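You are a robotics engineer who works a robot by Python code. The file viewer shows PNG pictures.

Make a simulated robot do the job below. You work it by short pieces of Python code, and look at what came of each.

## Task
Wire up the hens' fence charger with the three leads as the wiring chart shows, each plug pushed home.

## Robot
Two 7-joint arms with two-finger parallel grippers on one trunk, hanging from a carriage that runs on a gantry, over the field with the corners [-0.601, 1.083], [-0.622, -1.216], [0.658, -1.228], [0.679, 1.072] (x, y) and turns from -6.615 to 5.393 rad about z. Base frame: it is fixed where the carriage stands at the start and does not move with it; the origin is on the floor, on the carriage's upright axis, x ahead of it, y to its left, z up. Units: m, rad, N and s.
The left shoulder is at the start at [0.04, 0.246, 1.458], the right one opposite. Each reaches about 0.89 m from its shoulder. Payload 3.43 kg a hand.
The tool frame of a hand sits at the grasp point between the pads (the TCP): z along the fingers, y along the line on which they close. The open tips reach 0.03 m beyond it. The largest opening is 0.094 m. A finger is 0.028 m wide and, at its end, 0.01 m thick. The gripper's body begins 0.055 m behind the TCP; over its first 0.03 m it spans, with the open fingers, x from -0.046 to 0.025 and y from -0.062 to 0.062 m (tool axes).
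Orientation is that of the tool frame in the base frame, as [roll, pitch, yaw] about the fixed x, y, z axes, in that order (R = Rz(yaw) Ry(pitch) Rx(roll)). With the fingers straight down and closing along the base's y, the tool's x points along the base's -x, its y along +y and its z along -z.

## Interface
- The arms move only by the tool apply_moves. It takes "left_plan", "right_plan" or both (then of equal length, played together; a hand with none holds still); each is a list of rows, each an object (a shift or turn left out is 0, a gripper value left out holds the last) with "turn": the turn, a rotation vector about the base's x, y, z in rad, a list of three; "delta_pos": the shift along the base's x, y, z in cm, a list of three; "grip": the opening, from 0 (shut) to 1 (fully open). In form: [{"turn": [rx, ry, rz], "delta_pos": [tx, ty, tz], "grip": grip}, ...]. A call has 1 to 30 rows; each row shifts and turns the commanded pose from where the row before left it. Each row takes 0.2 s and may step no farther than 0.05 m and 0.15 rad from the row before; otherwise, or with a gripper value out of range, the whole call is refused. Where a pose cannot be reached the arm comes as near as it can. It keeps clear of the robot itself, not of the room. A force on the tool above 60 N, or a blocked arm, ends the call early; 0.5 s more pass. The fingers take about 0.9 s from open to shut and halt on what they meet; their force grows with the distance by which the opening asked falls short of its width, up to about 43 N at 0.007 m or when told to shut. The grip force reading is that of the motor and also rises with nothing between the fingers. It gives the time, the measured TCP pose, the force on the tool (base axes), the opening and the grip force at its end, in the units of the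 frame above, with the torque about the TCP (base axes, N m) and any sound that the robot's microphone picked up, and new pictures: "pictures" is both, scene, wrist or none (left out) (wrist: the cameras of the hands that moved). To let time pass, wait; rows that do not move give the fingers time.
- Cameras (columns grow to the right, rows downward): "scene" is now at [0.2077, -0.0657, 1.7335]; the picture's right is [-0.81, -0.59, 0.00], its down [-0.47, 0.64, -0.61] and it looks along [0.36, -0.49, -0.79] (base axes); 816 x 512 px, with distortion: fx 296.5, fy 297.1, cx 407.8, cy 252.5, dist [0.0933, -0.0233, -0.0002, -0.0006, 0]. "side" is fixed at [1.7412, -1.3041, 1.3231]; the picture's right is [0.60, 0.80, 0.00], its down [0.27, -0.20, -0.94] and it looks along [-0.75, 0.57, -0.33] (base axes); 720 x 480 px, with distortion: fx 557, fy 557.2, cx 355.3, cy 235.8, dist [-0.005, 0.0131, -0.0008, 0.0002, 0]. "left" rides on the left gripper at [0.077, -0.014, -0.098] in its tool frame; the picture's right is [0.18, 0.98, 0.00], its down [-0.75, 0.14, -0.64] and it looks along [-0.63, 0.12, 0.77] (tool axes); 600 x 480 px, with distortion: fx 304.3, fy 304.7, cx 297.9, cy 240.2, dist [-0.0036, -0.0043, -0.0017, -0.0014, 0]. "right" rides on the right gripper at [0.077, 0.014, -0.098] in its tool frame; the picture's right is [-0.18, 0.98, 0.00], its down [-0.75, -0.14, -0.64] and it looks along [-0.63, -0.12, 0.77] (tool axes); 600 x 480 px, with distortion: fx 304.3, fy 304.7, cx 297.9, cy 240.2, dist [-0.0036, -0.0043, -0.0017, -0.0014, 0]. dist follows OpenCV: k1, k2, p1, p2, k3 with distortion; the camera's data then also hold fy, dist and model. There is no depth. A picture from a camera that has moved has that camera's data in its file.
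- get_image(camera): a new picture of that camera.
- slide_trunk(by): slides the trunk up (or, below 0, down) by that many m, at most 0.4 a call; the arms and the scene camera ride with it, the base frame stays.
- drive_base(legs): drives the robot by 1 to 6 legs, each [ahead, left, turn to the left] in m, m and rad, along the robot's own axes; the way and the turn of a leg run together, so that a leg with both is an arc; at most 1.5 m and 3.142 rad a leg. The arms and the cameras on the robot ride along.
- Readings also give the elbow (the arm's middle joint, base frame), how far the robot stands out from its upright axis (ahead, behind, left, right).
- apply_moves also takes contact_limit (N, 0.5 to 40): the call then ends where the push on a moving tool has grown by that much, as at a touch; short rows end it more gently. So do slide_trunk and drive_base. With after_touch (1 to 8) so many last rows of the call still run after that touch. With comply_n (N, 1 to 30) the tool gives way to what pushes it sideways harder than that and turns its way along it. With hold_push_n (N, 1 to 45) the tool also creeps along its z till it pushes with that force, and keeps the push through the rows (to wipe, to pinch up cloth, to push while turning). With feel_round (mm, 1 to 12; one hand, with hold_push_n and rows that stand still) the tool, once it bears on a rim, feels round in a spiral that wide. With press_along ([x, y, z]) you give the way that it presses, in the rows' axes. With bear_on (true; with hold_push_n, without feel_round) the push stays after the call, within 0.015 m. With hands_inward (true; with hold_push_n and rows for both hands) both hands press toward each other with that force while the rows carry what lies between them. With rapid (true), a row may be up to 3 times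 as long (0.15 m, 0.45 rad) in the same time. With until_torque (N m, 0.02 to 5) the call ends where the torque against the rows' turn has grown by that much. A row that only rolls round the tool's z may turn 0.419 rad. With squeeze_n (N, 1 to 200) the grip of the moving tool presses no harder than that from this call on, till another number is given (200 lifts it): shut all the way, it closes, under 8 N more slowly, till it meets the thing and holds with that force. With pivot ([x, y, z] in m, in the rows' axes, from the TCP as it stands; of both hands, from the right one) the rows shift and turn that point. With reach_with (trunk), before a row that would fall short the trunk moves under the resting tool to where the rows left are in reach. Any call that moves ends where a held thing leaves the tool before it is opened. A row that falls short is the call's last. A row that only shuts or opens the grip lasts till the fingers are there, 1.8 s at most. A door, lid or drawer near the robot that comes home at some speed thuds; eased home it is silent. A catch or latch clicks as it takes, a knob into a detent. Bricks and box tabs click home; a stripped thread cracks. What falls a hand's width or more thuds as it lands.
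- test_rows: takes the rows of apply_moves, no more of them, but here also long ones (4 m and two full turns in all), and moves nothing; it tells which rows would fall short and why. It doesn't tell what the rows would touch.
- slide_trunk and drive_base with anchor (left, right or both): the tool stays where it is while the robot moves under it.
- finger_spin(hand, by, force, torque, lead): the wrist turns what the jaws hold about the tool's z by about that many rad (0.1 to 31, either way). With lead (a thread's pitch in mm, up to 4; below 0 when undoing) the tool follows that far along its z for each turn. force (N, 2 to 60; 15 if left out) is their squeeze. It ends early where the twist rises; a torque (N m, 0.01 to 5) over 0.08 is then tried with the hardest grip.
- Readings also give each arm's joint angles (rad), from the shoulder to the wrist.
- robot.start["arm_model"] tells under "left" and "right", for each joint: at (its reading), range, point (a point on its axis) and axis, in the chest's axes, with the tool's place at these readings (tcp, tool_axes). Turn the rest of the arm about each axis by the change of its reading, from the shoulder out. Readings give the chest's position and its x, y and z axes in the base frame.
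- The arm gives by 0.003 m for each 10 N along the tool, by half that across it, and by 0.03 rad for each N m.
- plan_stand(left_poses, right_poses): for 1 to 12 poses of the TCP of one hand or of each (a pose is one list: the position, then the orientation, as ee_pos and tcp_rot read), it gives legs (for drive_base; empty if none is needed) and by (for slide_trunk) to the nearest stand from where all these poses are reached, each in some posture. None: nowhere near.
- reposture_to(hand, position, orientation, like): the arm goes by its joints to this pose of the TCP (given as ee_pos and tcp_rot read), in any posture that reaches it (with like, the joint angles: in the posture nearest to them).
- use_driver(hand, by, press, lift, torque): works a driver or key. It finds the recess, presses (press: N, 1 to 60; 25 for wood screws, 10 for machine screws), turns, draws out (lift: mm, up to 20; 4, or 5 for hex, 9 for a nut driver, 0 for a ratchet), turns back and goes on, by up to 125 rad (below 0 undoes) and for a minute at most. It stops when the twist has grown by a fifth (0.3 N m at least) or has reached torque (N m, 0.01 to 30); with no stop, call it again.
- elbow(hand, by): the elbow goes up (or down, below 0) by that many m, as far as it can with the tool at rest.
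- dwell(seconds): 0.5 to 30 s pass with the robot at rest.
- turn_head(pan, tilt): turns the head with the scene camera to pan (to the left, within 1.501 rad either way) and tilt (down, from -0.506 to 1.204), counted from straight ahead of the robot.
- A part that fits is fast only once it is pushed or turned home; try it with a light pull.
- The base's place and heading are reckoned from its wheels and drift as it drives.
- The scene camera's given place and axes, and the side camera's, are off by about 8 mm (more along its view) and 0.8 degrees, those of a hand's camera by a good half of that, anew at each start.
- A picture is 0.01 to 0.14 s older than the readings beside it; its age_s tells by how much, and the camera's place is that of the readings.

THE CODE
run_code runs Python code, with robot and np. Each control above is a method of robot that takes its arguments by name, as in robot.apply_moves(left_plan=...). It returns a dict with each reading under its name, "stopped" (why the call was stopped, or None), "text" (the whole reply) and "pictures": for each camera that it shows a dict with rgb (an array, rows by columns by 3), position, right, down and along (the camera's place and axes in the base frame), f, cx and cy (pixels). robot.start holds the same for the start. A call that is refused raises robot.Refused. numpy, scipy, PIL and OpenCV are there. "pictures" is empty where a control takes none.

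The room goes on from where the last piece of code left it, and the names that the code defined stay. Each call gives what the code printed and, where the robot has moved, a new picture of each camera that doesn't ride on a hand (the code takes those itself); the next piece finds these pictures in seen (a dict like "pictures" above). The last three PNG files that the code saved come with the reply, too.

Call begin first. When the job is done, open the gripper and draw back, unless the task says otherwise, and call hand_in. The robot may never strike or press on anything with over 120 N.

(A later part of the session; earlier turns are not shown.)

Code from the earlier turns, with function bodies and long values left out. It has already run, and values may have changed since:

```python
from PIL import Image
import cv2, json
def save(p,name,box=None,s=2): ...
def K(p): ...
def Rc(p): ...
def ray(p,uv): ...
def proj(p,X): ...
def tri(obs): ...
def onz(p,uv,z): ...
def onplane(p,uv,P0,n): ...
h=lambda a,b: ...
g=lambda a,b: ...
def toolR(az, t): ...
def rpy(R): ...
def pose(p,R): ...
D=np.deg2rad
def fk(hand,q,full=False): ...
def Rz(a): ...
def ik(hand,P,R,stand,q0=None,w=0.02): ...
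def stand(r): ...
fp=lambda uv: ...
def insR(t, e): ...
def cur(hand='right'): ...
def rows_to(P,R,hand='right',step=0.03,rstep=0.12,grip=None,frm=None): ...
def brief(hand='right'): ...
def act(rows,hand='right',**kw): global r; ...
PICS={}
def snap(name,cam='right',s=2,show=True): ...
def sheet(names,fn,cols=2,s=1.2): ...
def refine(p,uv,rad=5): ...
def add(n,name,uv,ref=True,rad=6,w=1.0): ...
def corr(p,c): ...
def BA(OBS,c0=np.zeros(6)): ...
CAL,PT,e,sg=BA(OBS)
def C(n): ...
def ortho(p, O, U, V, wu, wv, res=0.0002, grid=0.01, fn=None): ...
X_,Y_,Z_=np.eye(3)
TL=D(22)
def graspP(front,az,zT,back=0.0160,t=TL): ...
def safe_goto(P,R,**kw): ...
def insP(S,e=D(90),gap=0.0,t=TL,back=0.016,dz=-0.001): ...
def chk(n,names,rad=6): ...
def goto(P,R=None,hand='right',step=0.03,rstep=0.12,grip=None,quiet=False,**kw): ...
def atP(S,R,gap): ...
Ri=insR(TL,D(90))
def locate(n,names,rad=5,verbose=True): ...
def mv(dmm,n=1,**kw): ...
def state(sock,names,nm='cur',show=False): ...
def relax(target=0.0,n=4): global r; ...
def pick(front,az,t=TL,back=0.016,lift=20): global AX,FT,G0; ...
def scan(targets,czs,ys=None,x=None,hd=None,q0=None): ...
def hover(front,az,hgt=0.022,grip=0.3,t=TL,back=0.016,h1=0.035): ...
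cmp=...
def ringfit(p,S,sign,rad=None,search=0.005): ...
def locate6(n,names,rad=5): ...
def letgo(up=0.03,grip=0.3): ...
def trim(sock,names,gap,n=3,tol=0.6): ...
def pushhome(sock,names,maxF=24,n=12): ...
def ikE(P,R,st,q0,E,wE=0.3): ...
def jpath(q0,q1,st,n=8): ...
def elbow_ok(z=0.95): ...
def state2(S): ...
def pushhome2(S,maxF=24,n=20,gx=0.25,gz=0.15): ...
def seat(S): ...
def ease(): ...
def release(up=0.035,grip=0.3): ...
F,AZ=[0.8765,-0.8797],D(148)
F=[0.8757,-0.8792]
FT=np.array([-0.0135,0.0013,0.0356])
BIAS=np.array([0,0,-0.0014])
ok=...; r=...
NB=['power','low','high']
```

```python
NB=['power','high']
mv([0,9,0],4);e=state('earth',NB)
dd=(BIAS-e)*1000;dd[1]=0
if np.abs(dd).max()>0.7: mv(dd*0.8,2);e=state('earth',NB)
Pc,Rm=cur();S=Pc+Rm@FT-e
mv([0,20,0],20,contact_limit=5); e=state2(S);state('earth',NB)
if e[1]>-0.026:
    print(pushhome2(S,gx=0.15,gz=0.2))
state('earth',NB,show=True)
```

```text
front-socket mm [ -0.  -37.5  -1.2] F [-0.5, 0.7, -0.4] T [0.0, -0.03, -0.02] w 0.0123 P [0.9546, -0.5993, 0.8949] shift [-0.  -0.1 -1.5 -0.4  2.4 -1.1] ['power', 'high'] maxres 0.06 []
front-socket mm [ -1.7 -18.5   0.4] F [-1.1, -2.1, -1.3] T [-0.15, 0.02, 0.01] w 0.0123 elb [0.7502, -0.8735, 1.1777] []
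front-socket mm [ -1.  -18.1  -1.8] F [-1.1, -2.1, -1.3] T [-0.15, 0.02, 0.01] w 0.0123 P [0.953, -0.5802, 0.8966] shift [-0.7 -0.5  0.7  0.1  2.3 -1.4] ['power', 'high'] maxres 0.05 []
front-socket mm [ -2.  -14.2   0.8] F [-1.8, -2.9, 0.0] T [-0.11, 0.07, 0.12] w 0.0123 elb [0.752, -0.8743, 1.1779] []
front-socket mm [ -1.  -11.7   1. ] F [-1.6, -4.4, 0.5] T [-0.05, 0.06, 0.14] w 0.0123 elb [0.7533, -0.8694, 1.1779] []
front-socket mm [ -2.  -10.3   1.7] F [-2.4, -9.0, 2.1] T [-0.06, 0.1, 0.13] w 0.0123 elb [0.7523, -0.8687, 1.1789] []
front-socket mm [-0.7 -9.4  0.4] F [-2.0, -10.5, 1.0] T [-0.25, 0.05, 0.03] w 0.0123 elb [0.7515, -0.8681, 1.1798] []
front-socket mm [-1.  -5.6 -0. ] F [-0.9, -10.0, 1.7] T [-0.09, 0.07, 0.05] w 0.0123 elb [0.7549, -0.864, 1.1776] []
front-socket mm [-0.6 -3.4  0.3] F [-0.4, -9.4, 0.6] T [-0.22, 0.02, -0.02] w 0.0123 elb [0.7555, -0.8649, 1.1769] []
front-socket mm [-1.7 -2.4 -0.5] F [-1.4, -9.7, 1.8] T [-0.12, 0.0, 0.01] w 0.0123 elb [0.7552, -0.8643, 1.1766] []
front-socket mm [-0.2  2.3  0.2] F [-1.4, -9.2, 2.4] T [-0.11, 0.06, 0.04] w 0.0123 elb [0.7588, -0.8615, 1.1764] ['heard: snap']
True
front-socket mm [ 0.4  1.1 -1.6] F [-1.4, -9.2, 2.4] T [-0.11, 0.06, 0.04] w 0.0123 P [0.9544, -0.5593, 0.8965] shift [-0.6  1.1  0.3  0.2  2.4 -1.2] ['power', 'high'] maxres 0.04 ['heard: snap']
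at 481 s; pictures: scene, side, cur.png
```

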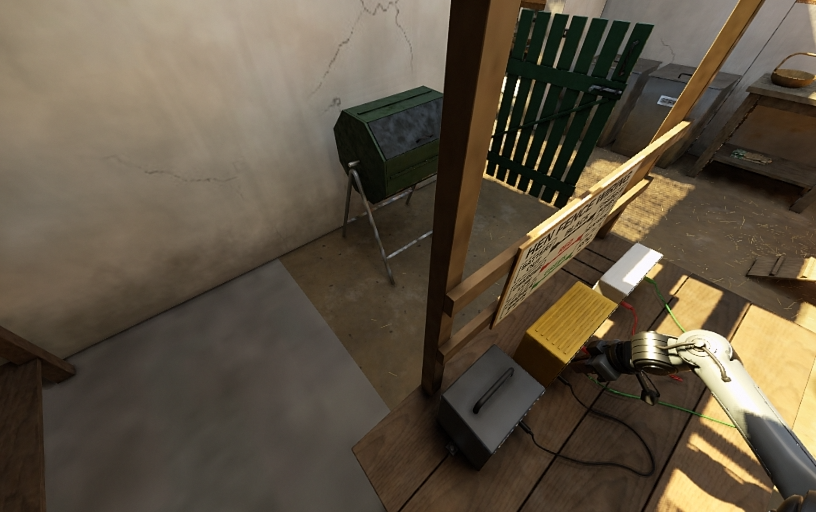

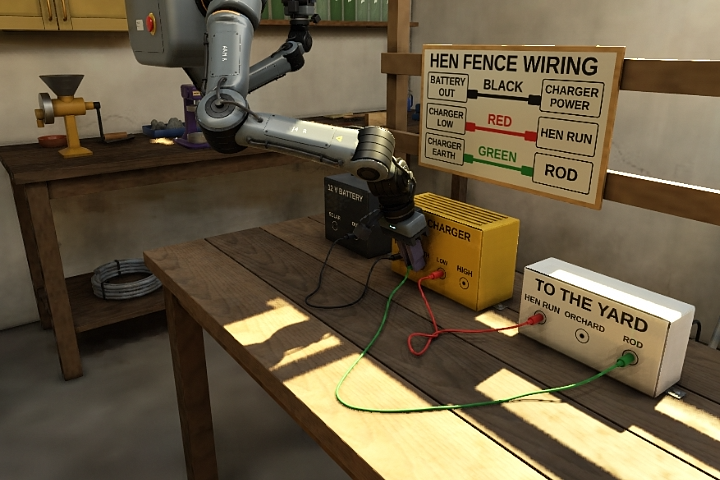

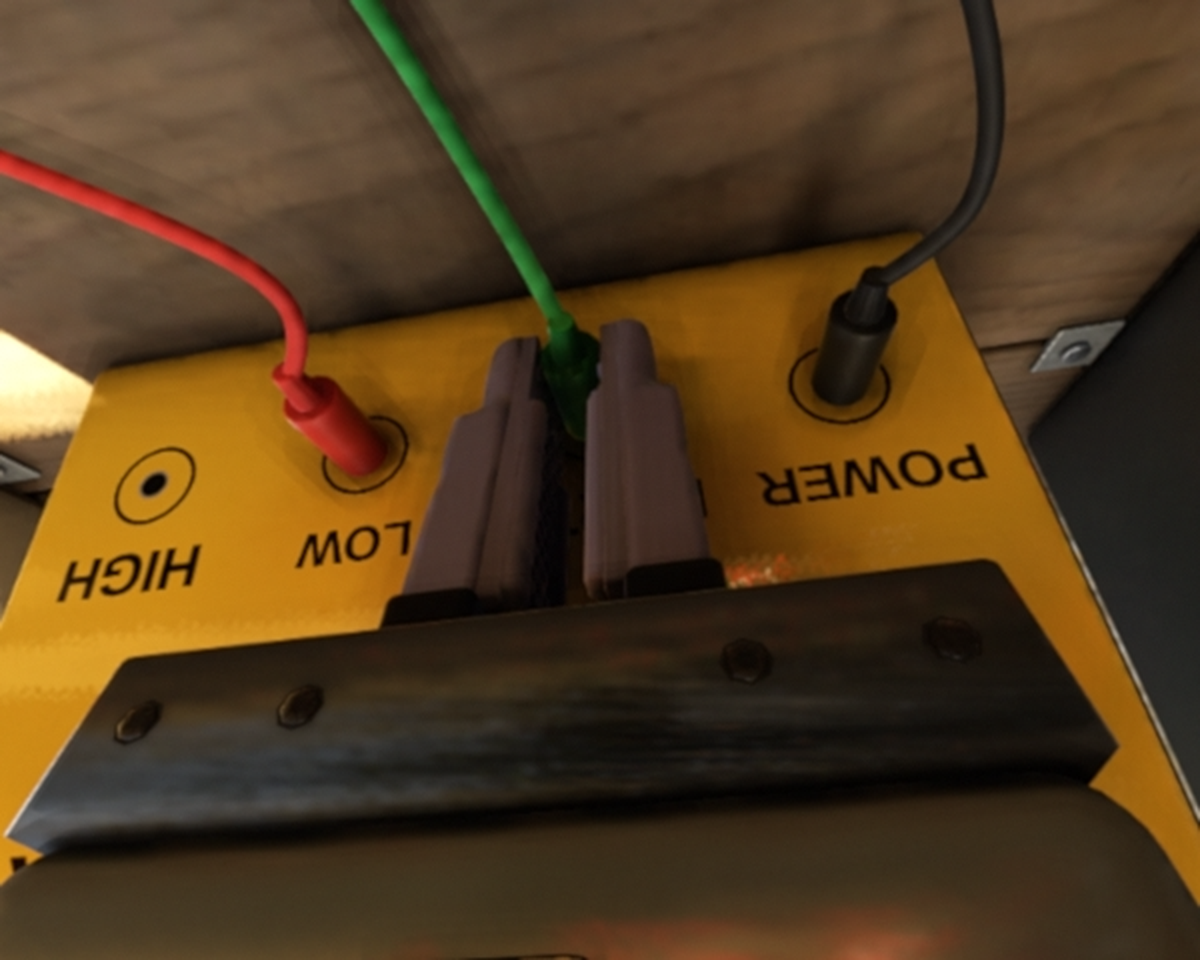

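```python
seat(S);ease()
act([{'grip':0.24}]);mv([0,-4,-1],3);act([{'grip':0.0}],squeeze_n=12);act([{'grip':0.0},{},{}],squeeze_n=200);state('earth',NB,'q1')
for i in range(7):
    mv([0,1.5,0],3,contact_limit=10)
    if r['right_force'][1]<-15: break
state('earth',NB,'q2')
ease();release()
snap('cur');cmp('q1','q2',gain=1.3)
```

```text
front-socket mm [-1.   2.  -0.8] F [-0.7, -9.8, 0.8] T [-0.21, 0.02, -0.03] w 0.0123 elb [0.7571, -0.863, 1.177] []
front-socket mm [-1.1  2.  -0.7] F [-1.5, -11.7, 1.5] T [-0.2, 0.06, 0.01] w 0.0123 elb [0.7556, -0.8618, 1.1764] []
front-socket mm [-1.   2.2 -0.7] F [-2.0, -14.7, 1.4] T [-0.22, 0.06, 0.01] w 0.0123 elb [0.7556, -0.8618, 1.1764] []
front-socket mm [-1.1  2.  -0.7] F [-0.3, -17.1, 1.6] T [-0.22, 0.04, 0.04] w 0.0123 elb [0.7583, -0.8567, 1.1778] []
eased [1.4, -2.1, -2.6] [0.9535, -0.5595, 0.8953]
front-socket mm [-0.3 -0.7 -2.4] F [0.2, -0.8, 0.5] T [-0.03, 0.03, -0.02] w 0.0126 P [0.9538, -0.5627, 0.8958] shift [-0.5 -0.4  0.5  0.   2.3 -1.6] ['power', 'high'] maxres 0.05 []
front-socket mm [-1.2 -2.6 -2.5] F [-1.3, -15.4, 3.0] T [-0.13, 0.06, 0.01] w 0.0126 P [0.9538, -0.5623, 0.8961] shift [ 0.4  1.5  0.5  0.2  1.4 -0.8] ['power', 'high'] maxres 0.03 []
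eased [-0.3, -1.8, -0.7] [0.9538, -0.5625, 0.8958]
[-0.3, 0.0, 0.0]
t 512.3 P [0.9532, -0.5794, 0.9286] rot [-3.14, 0.386, -1.57] F [0.1, -0.3, 0.4] w 0.0285 gf 0.1 q [-0.709, 0.565, 0.941, 1.574, -1.213, -0.4, 0.62] elb [0.7613, -0.888, 1.1967] cz 1.4158 ["right joints allow a turn about the tool's z of: [2.443, -3.84]"]
   err 0.0005 0.004
at 512 s; pictures: scene, side, cur.png, cmp.png
```

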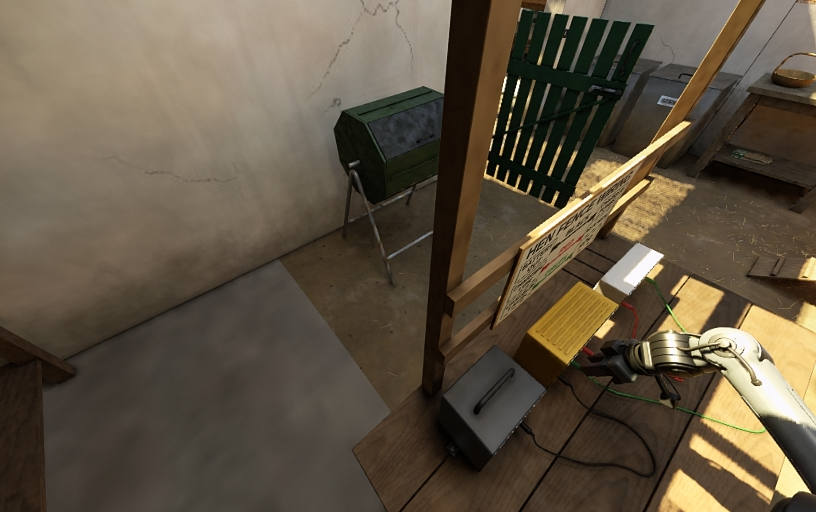

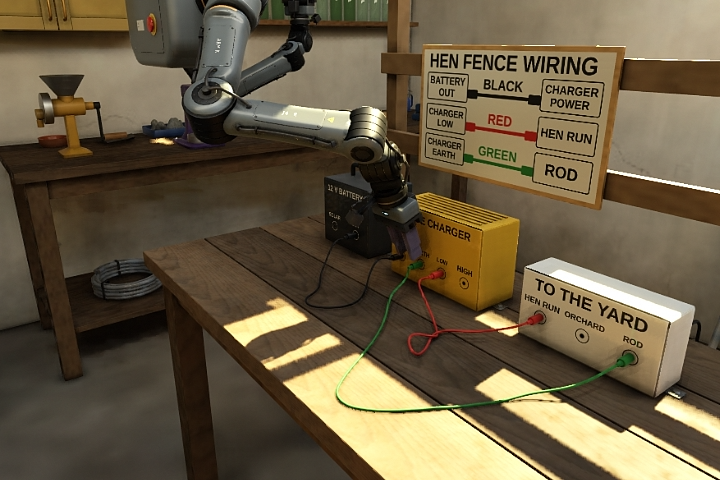

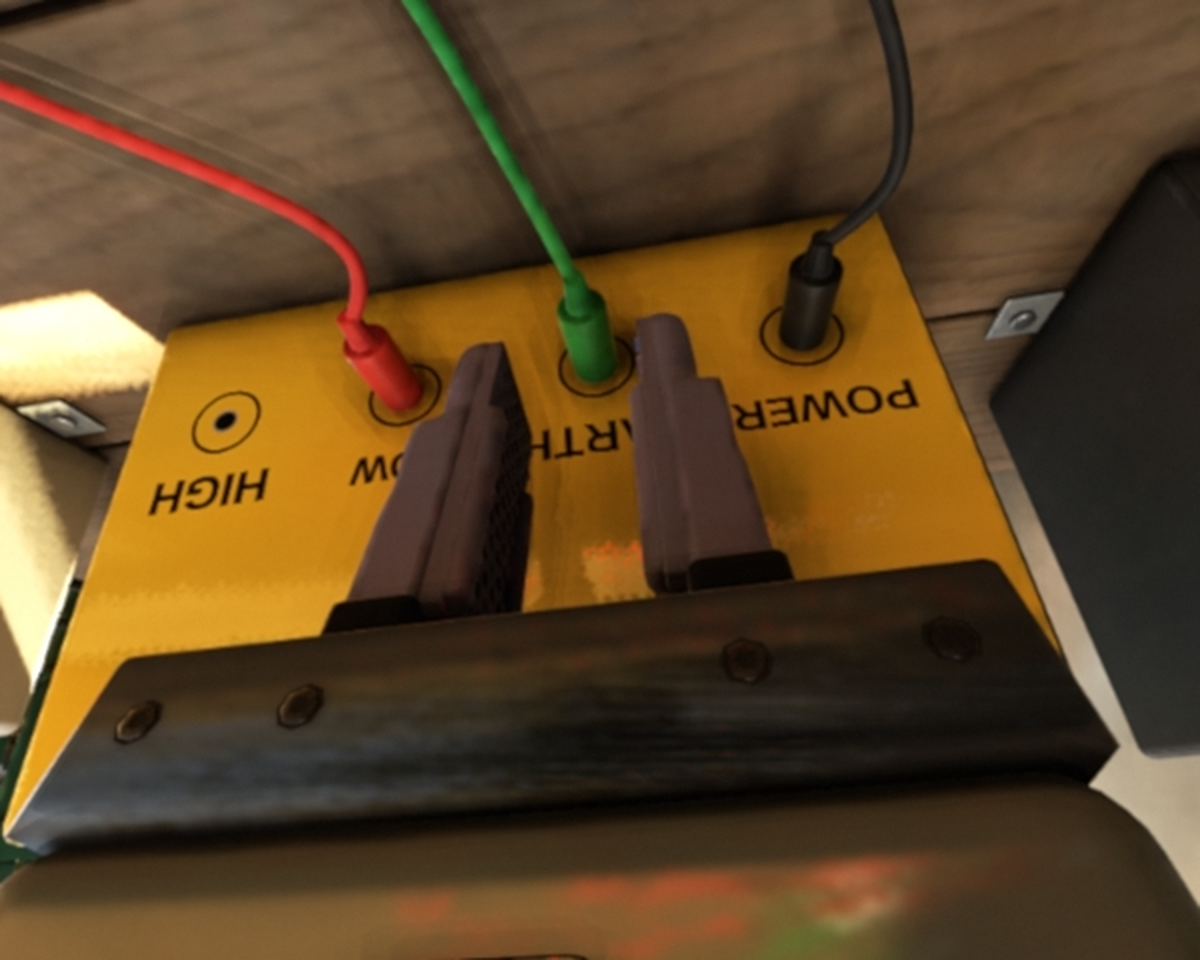

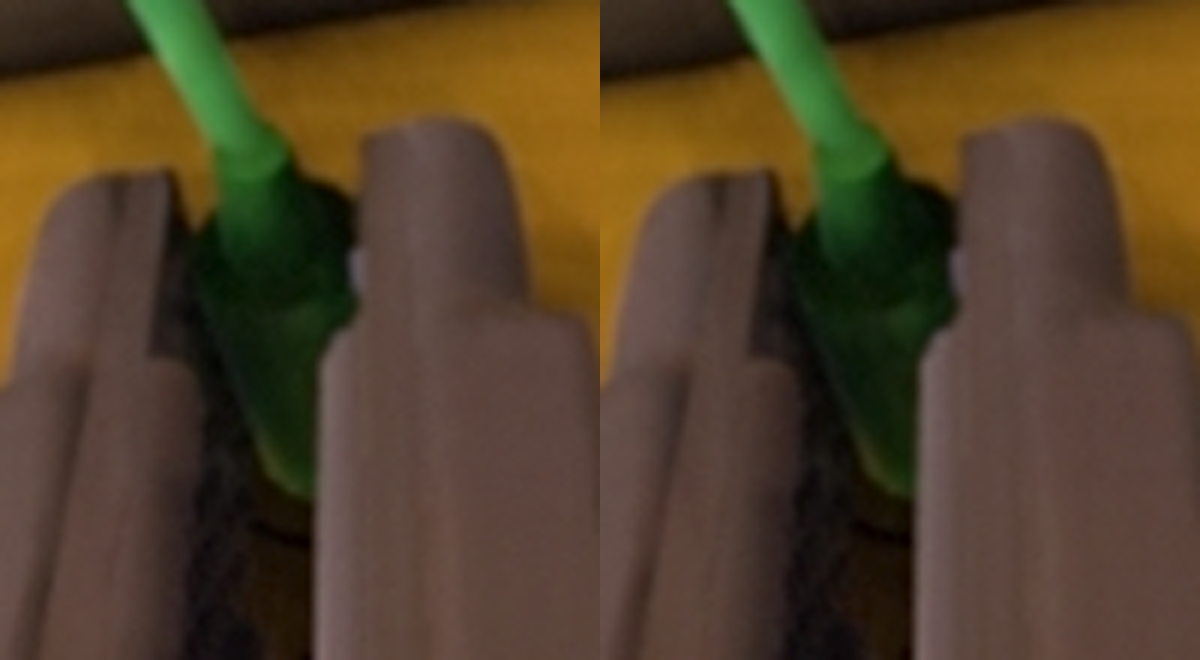

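```python
PICS['f0']=PICS['cur']
safe_goto([0.95,-0.63,0.96],toolR(D(90),D(20)),step=0.015,quiet=True)
ok=safe_goto([0.80,-0.65,0.96],toolR(D(115),D(20)),grip=1.0); snap('f1')
ok=safe_goto([1.02,-0.67,0.97],insR(TL,D(80)),quiet=True)
ok=safe_goto([1.22,-0.63,0.97],insR(D(15),D(45))); snap('f2')
ims=[]
for n,k in (('f1','out'),('f0','power'),('f0','earth'),('f0','low'),('f2','hen'),('f2','rod')):
    p=C(n);uv,x,s_=ringfit(p,PT[k],1 if k=='out' else -1,rad=0.0115)
    im=ortho(p,PT[k]+[x[0],0,x[1]],X_,Z_,0.05,0.05,res=0.000125,grid=0)
    cv2.circle(im,(200,200),int(0.007/0.000125),(0,255,255),1);cv2.putText(im,k,(5,20),0,0.7,(255,255,255),2);ims.append(im)
Image.fromarray(np.vstack([np.hstack(ims[:3]),np.hstack(ims[3:])])).save('a.png')
```

```text
t 515.0 P [0.7997, -0.6471, 0.9616] rot [3.14, 0.346, -1.134] F [0.2, -0.3, -0.1] w 0.094 gf 0.1 q [-1.012, 0.363, 0.935, 2.082, -1.297, -0.347, 0.48] elb [0.699, -0.9758, 1.2366] cz 1.416 ["right joints allow a turn about the tool's z of: [2.443, -3.491]"]
   err 0.0033 0.004
t 517.1 P [1.0221, -0.673, 0.9662] rot [-2.959, 0.378, -1.499] F [0.9, 0.1, 0.0] w 0.094 gf 0.0 q [-0.88, 0.508, 1.164, 1.553, -1.168, -0.332, 0.394] elb [0.7444, -0.9318, 1.2283] cz 1.4155 ["right joints allow a turn about the tool's z of: [2.793, -3.491]"]
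   err 0.0053 0.006
t 519.6 P [1.2189, -0.6297, 0.9704] rot [-2.334, 0.186, -1.386] F [0.8, -0.5, -0.4] w 0.094 gf 0.1 q [-0.695, 0.747, 0.874, 1.143, -0.358, -0.421, -0.099] elb [0.8044, -0.8585, 1.2254] cz 1.4155 ["right joints allow a turn about the tool's z of: [6.283, -3.665]"]
   err 0.0012 0.006
at 520 s; pictures: scene, side, f1.png, f2.png, a.png
```

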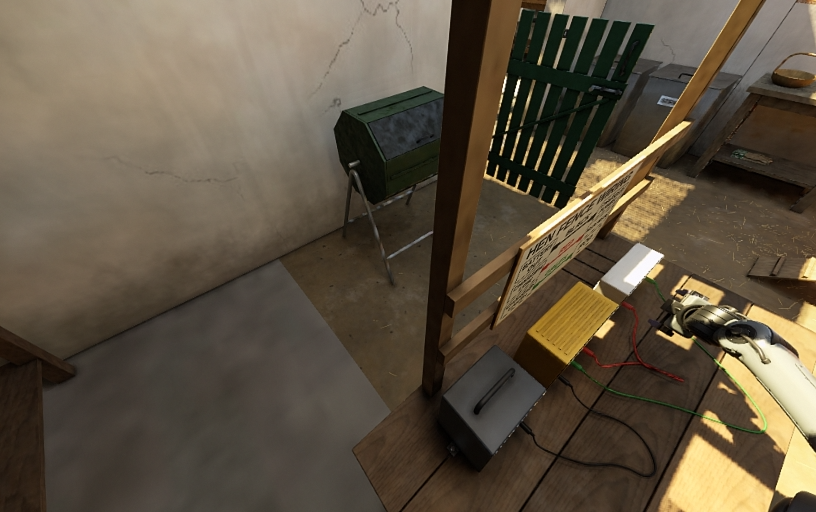

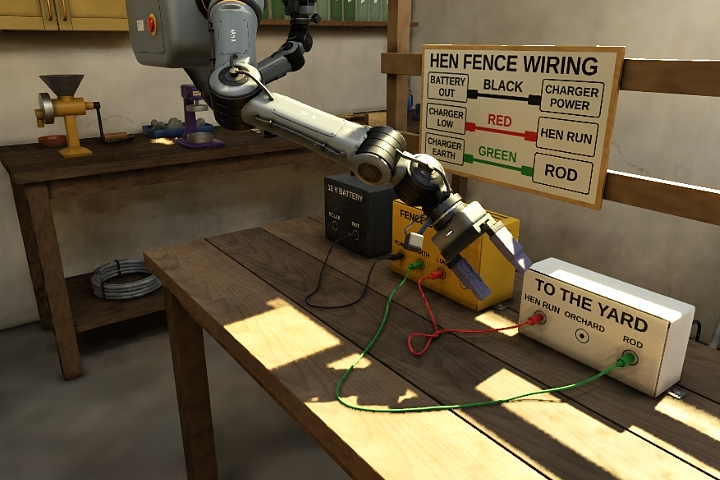

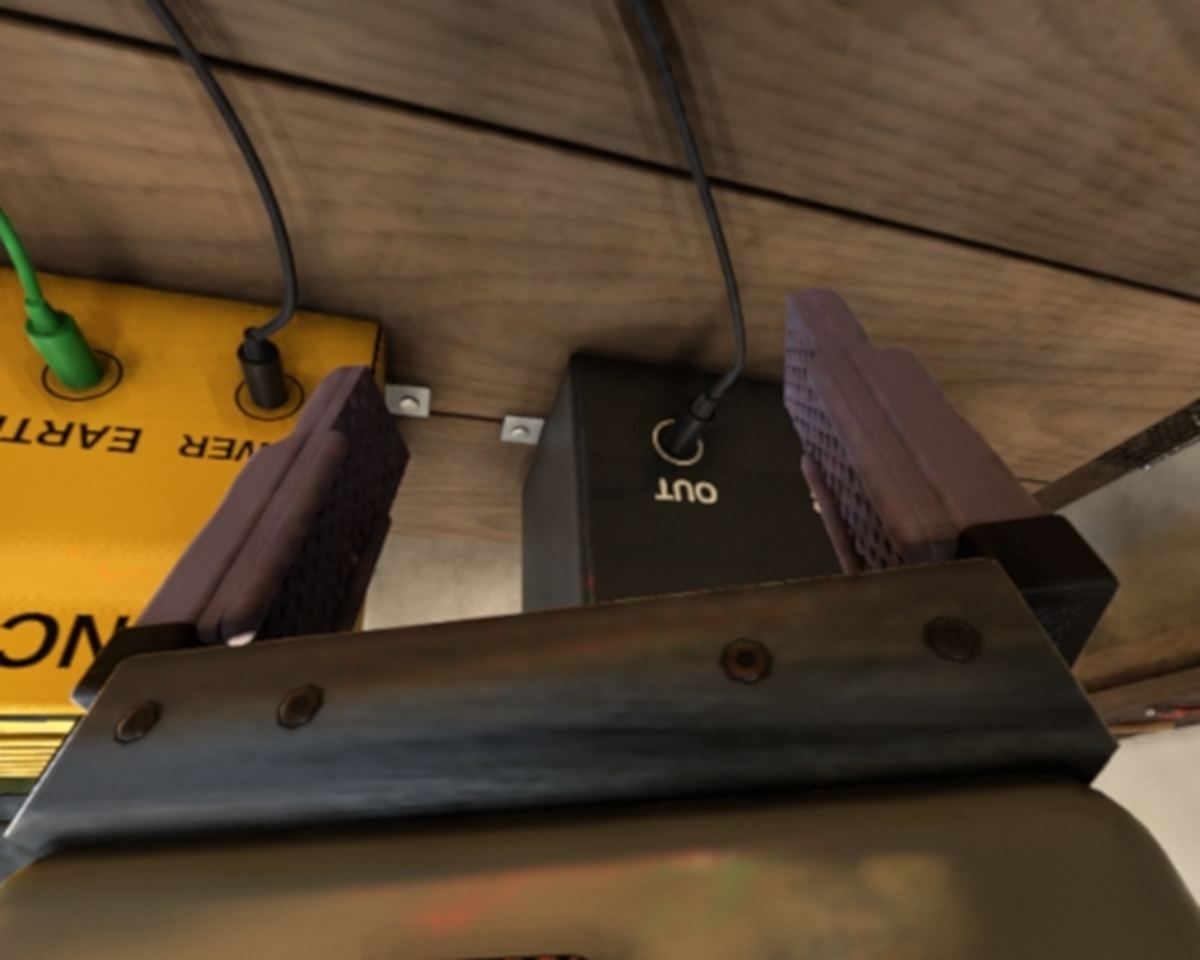

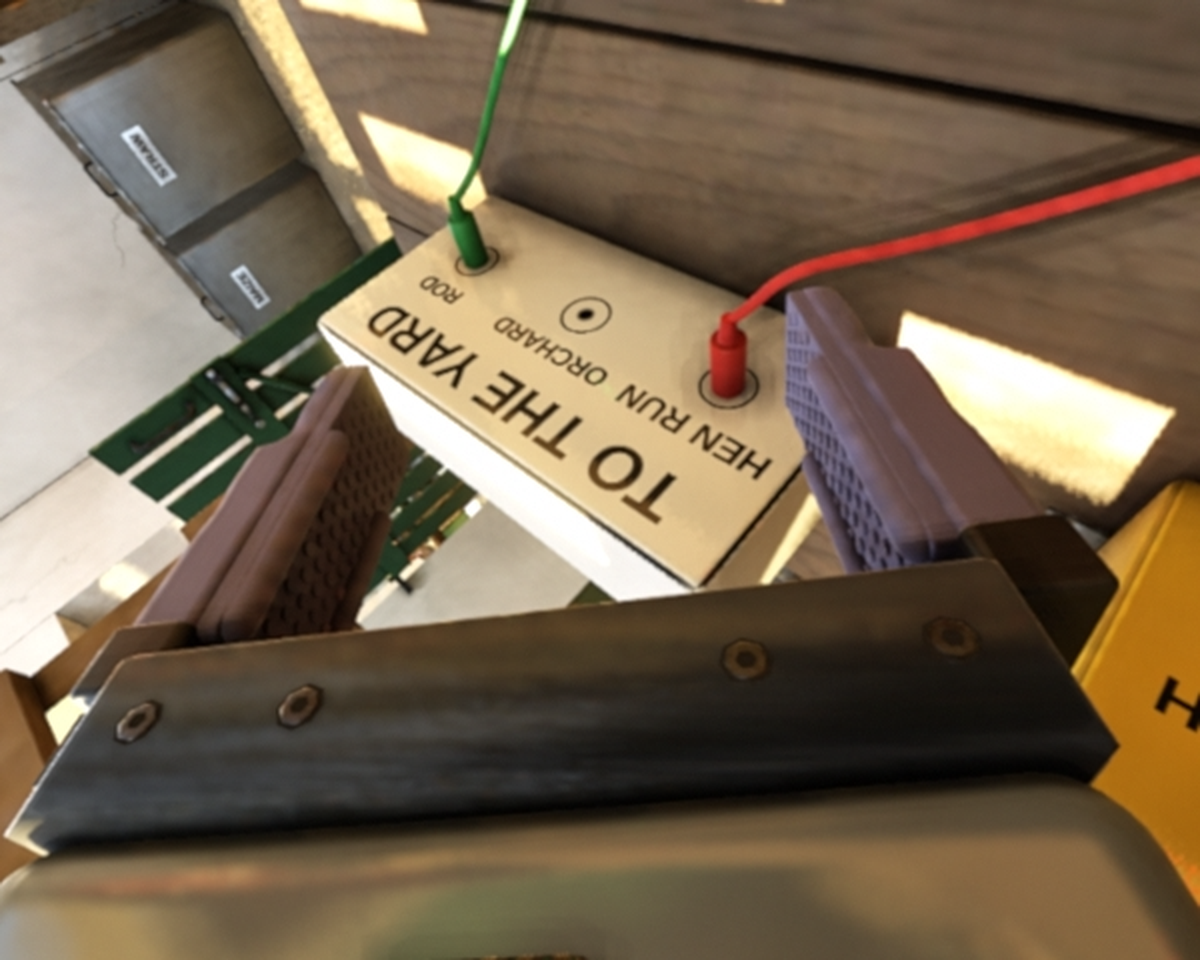

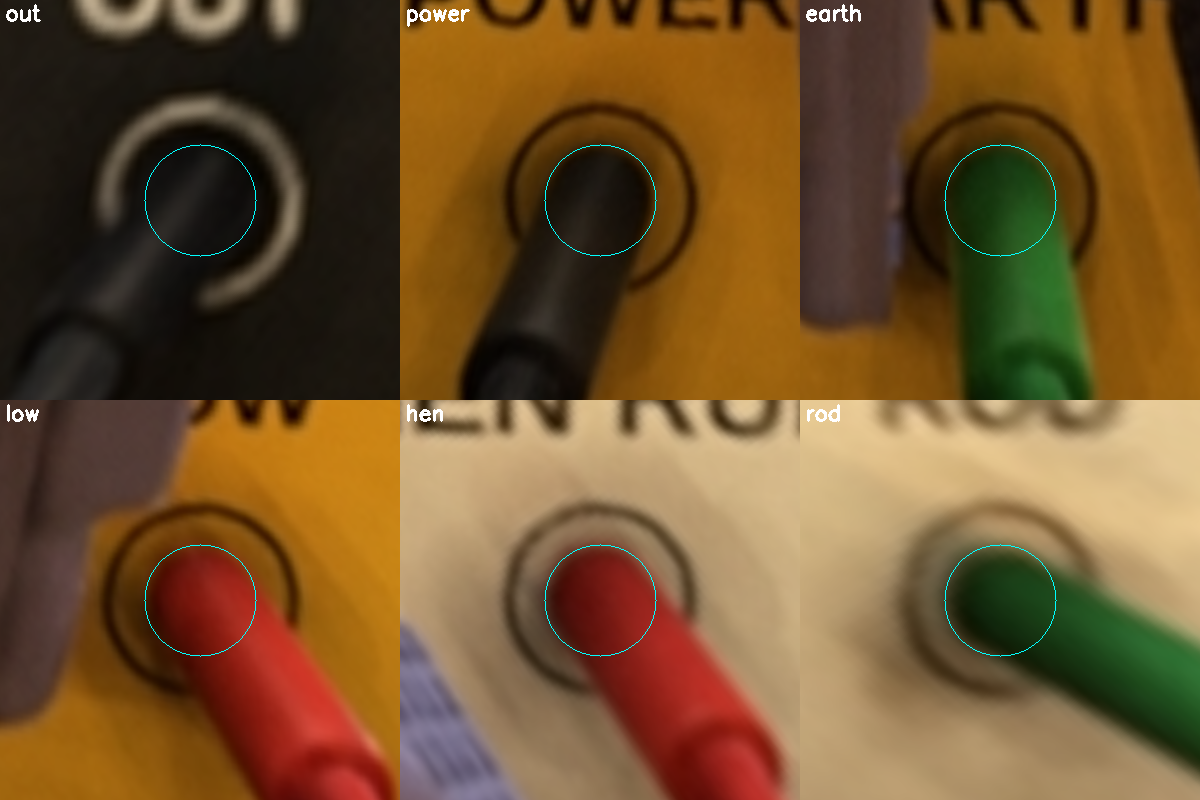

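```python
safe_goto([1.12,-0.76,1.03],insR(D(15),D(50)),quiet=True)
r=robot.slide_trunk(by=0.08)
r=robot.drive_base(legs=[[-0.12,0.25,0]]); brief()
r=robot.dwell(seconds=3); print(r['text'])
snap('final','side',s=2)
```

```text
t 525.1 P [0.8725, -0.8818, 1.1085] rot [-2.421, 0.199, -1.405] F [-0.2, -0.3, -0.1] w 0.094 gf 0.1 q [-0.876, 0.325, 1.335, 1.63, -0.754, -0.515, -0.129] elb [0.4438, -1.0798, 1.2915] cz 1.4964 []
clock: 528.1
left_ee_pos: [-0.252, -0.3411, 1.5843]
left_tcp_rot: [-0.003, 0.0, 2.019]
left_force: [0.2, 0.2, -0.3]
left_mean force: [-0.15, -0.16, -0.01]
left_ft_torque: [-0.01, -0.02, -0.01]
left_gripper_width: 0.094
left_grasp_force: 0.1
left_joint angles: [0.518, 0.307, -0.187, 1.649, 0.613, 0.913, 0.03]
left_elbow: [-0.2784, -0.6463, 1.2286]
right_ee_pos: [0.8722, -0.882, 1.1086]
right_tcp_rot: [-2.421, 0.199, -1.405]
right_force: [-0.6, 0.2, 0.2]
right_mean force: [-0.07, -0.05, 0.01]
right_ft_torque: [-0.02, -0.03, -0.01]
right_gripper_width: 0.094
right_grasp_force: 0.1
right_joint angles: [-0.876, 0.325, 1.335, 1.63, -0.756, -0.515, -0.129]
right_elbow: [0.4449, -1.0837, 1.2933]
trunk travel left (down, up): [-0.65, 0.131]
robot x, y, heading: [0.066, -0.8785, 1.554]
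stands out: [0.638, 0.278, 0.412, 0.872]
chest position: [0.064, -0.8801, 1.4964]
chest axes: [[0.014, 0.9999, 0.0], [-0.9999, 0.014, 0.0], [0.0, 0.0, 1.0]]
head pan, tilt: [-0.698, 0.801]
stops so far: 1
at 528 s; pictures: scene, side, final.png
```

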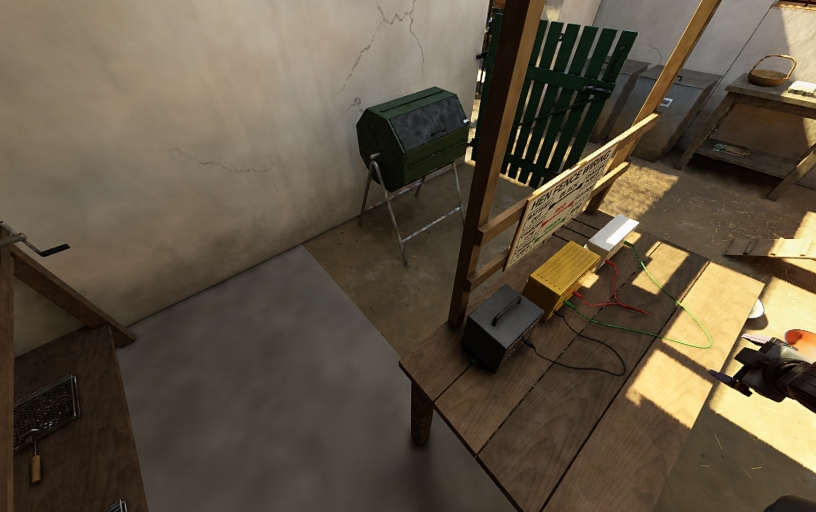

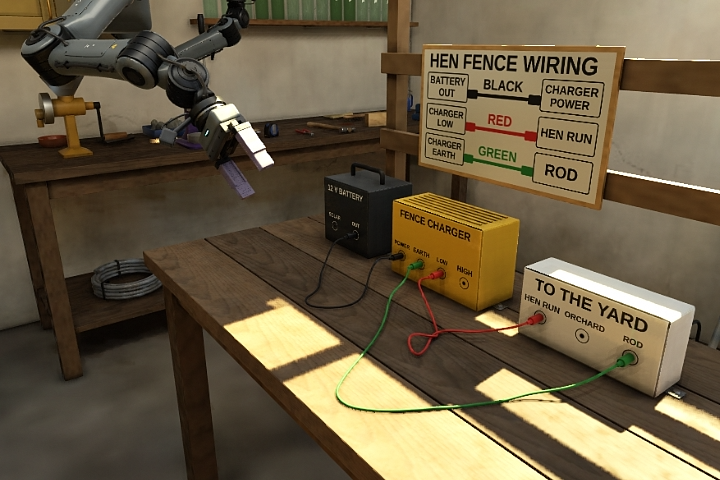

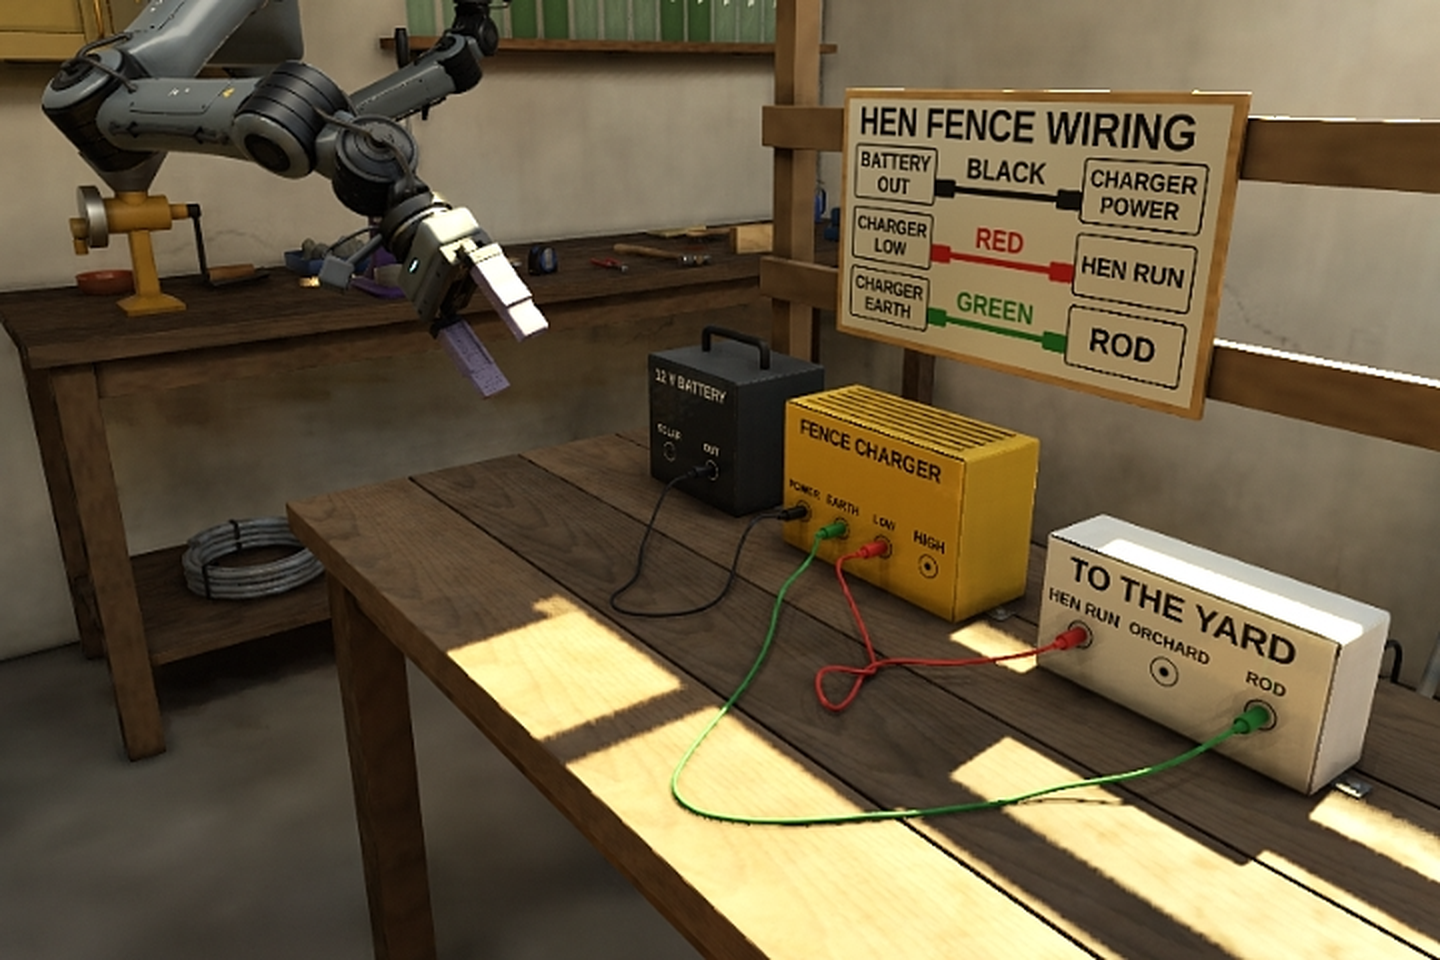

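Request:
hand_in()

```text
Handed in.
```

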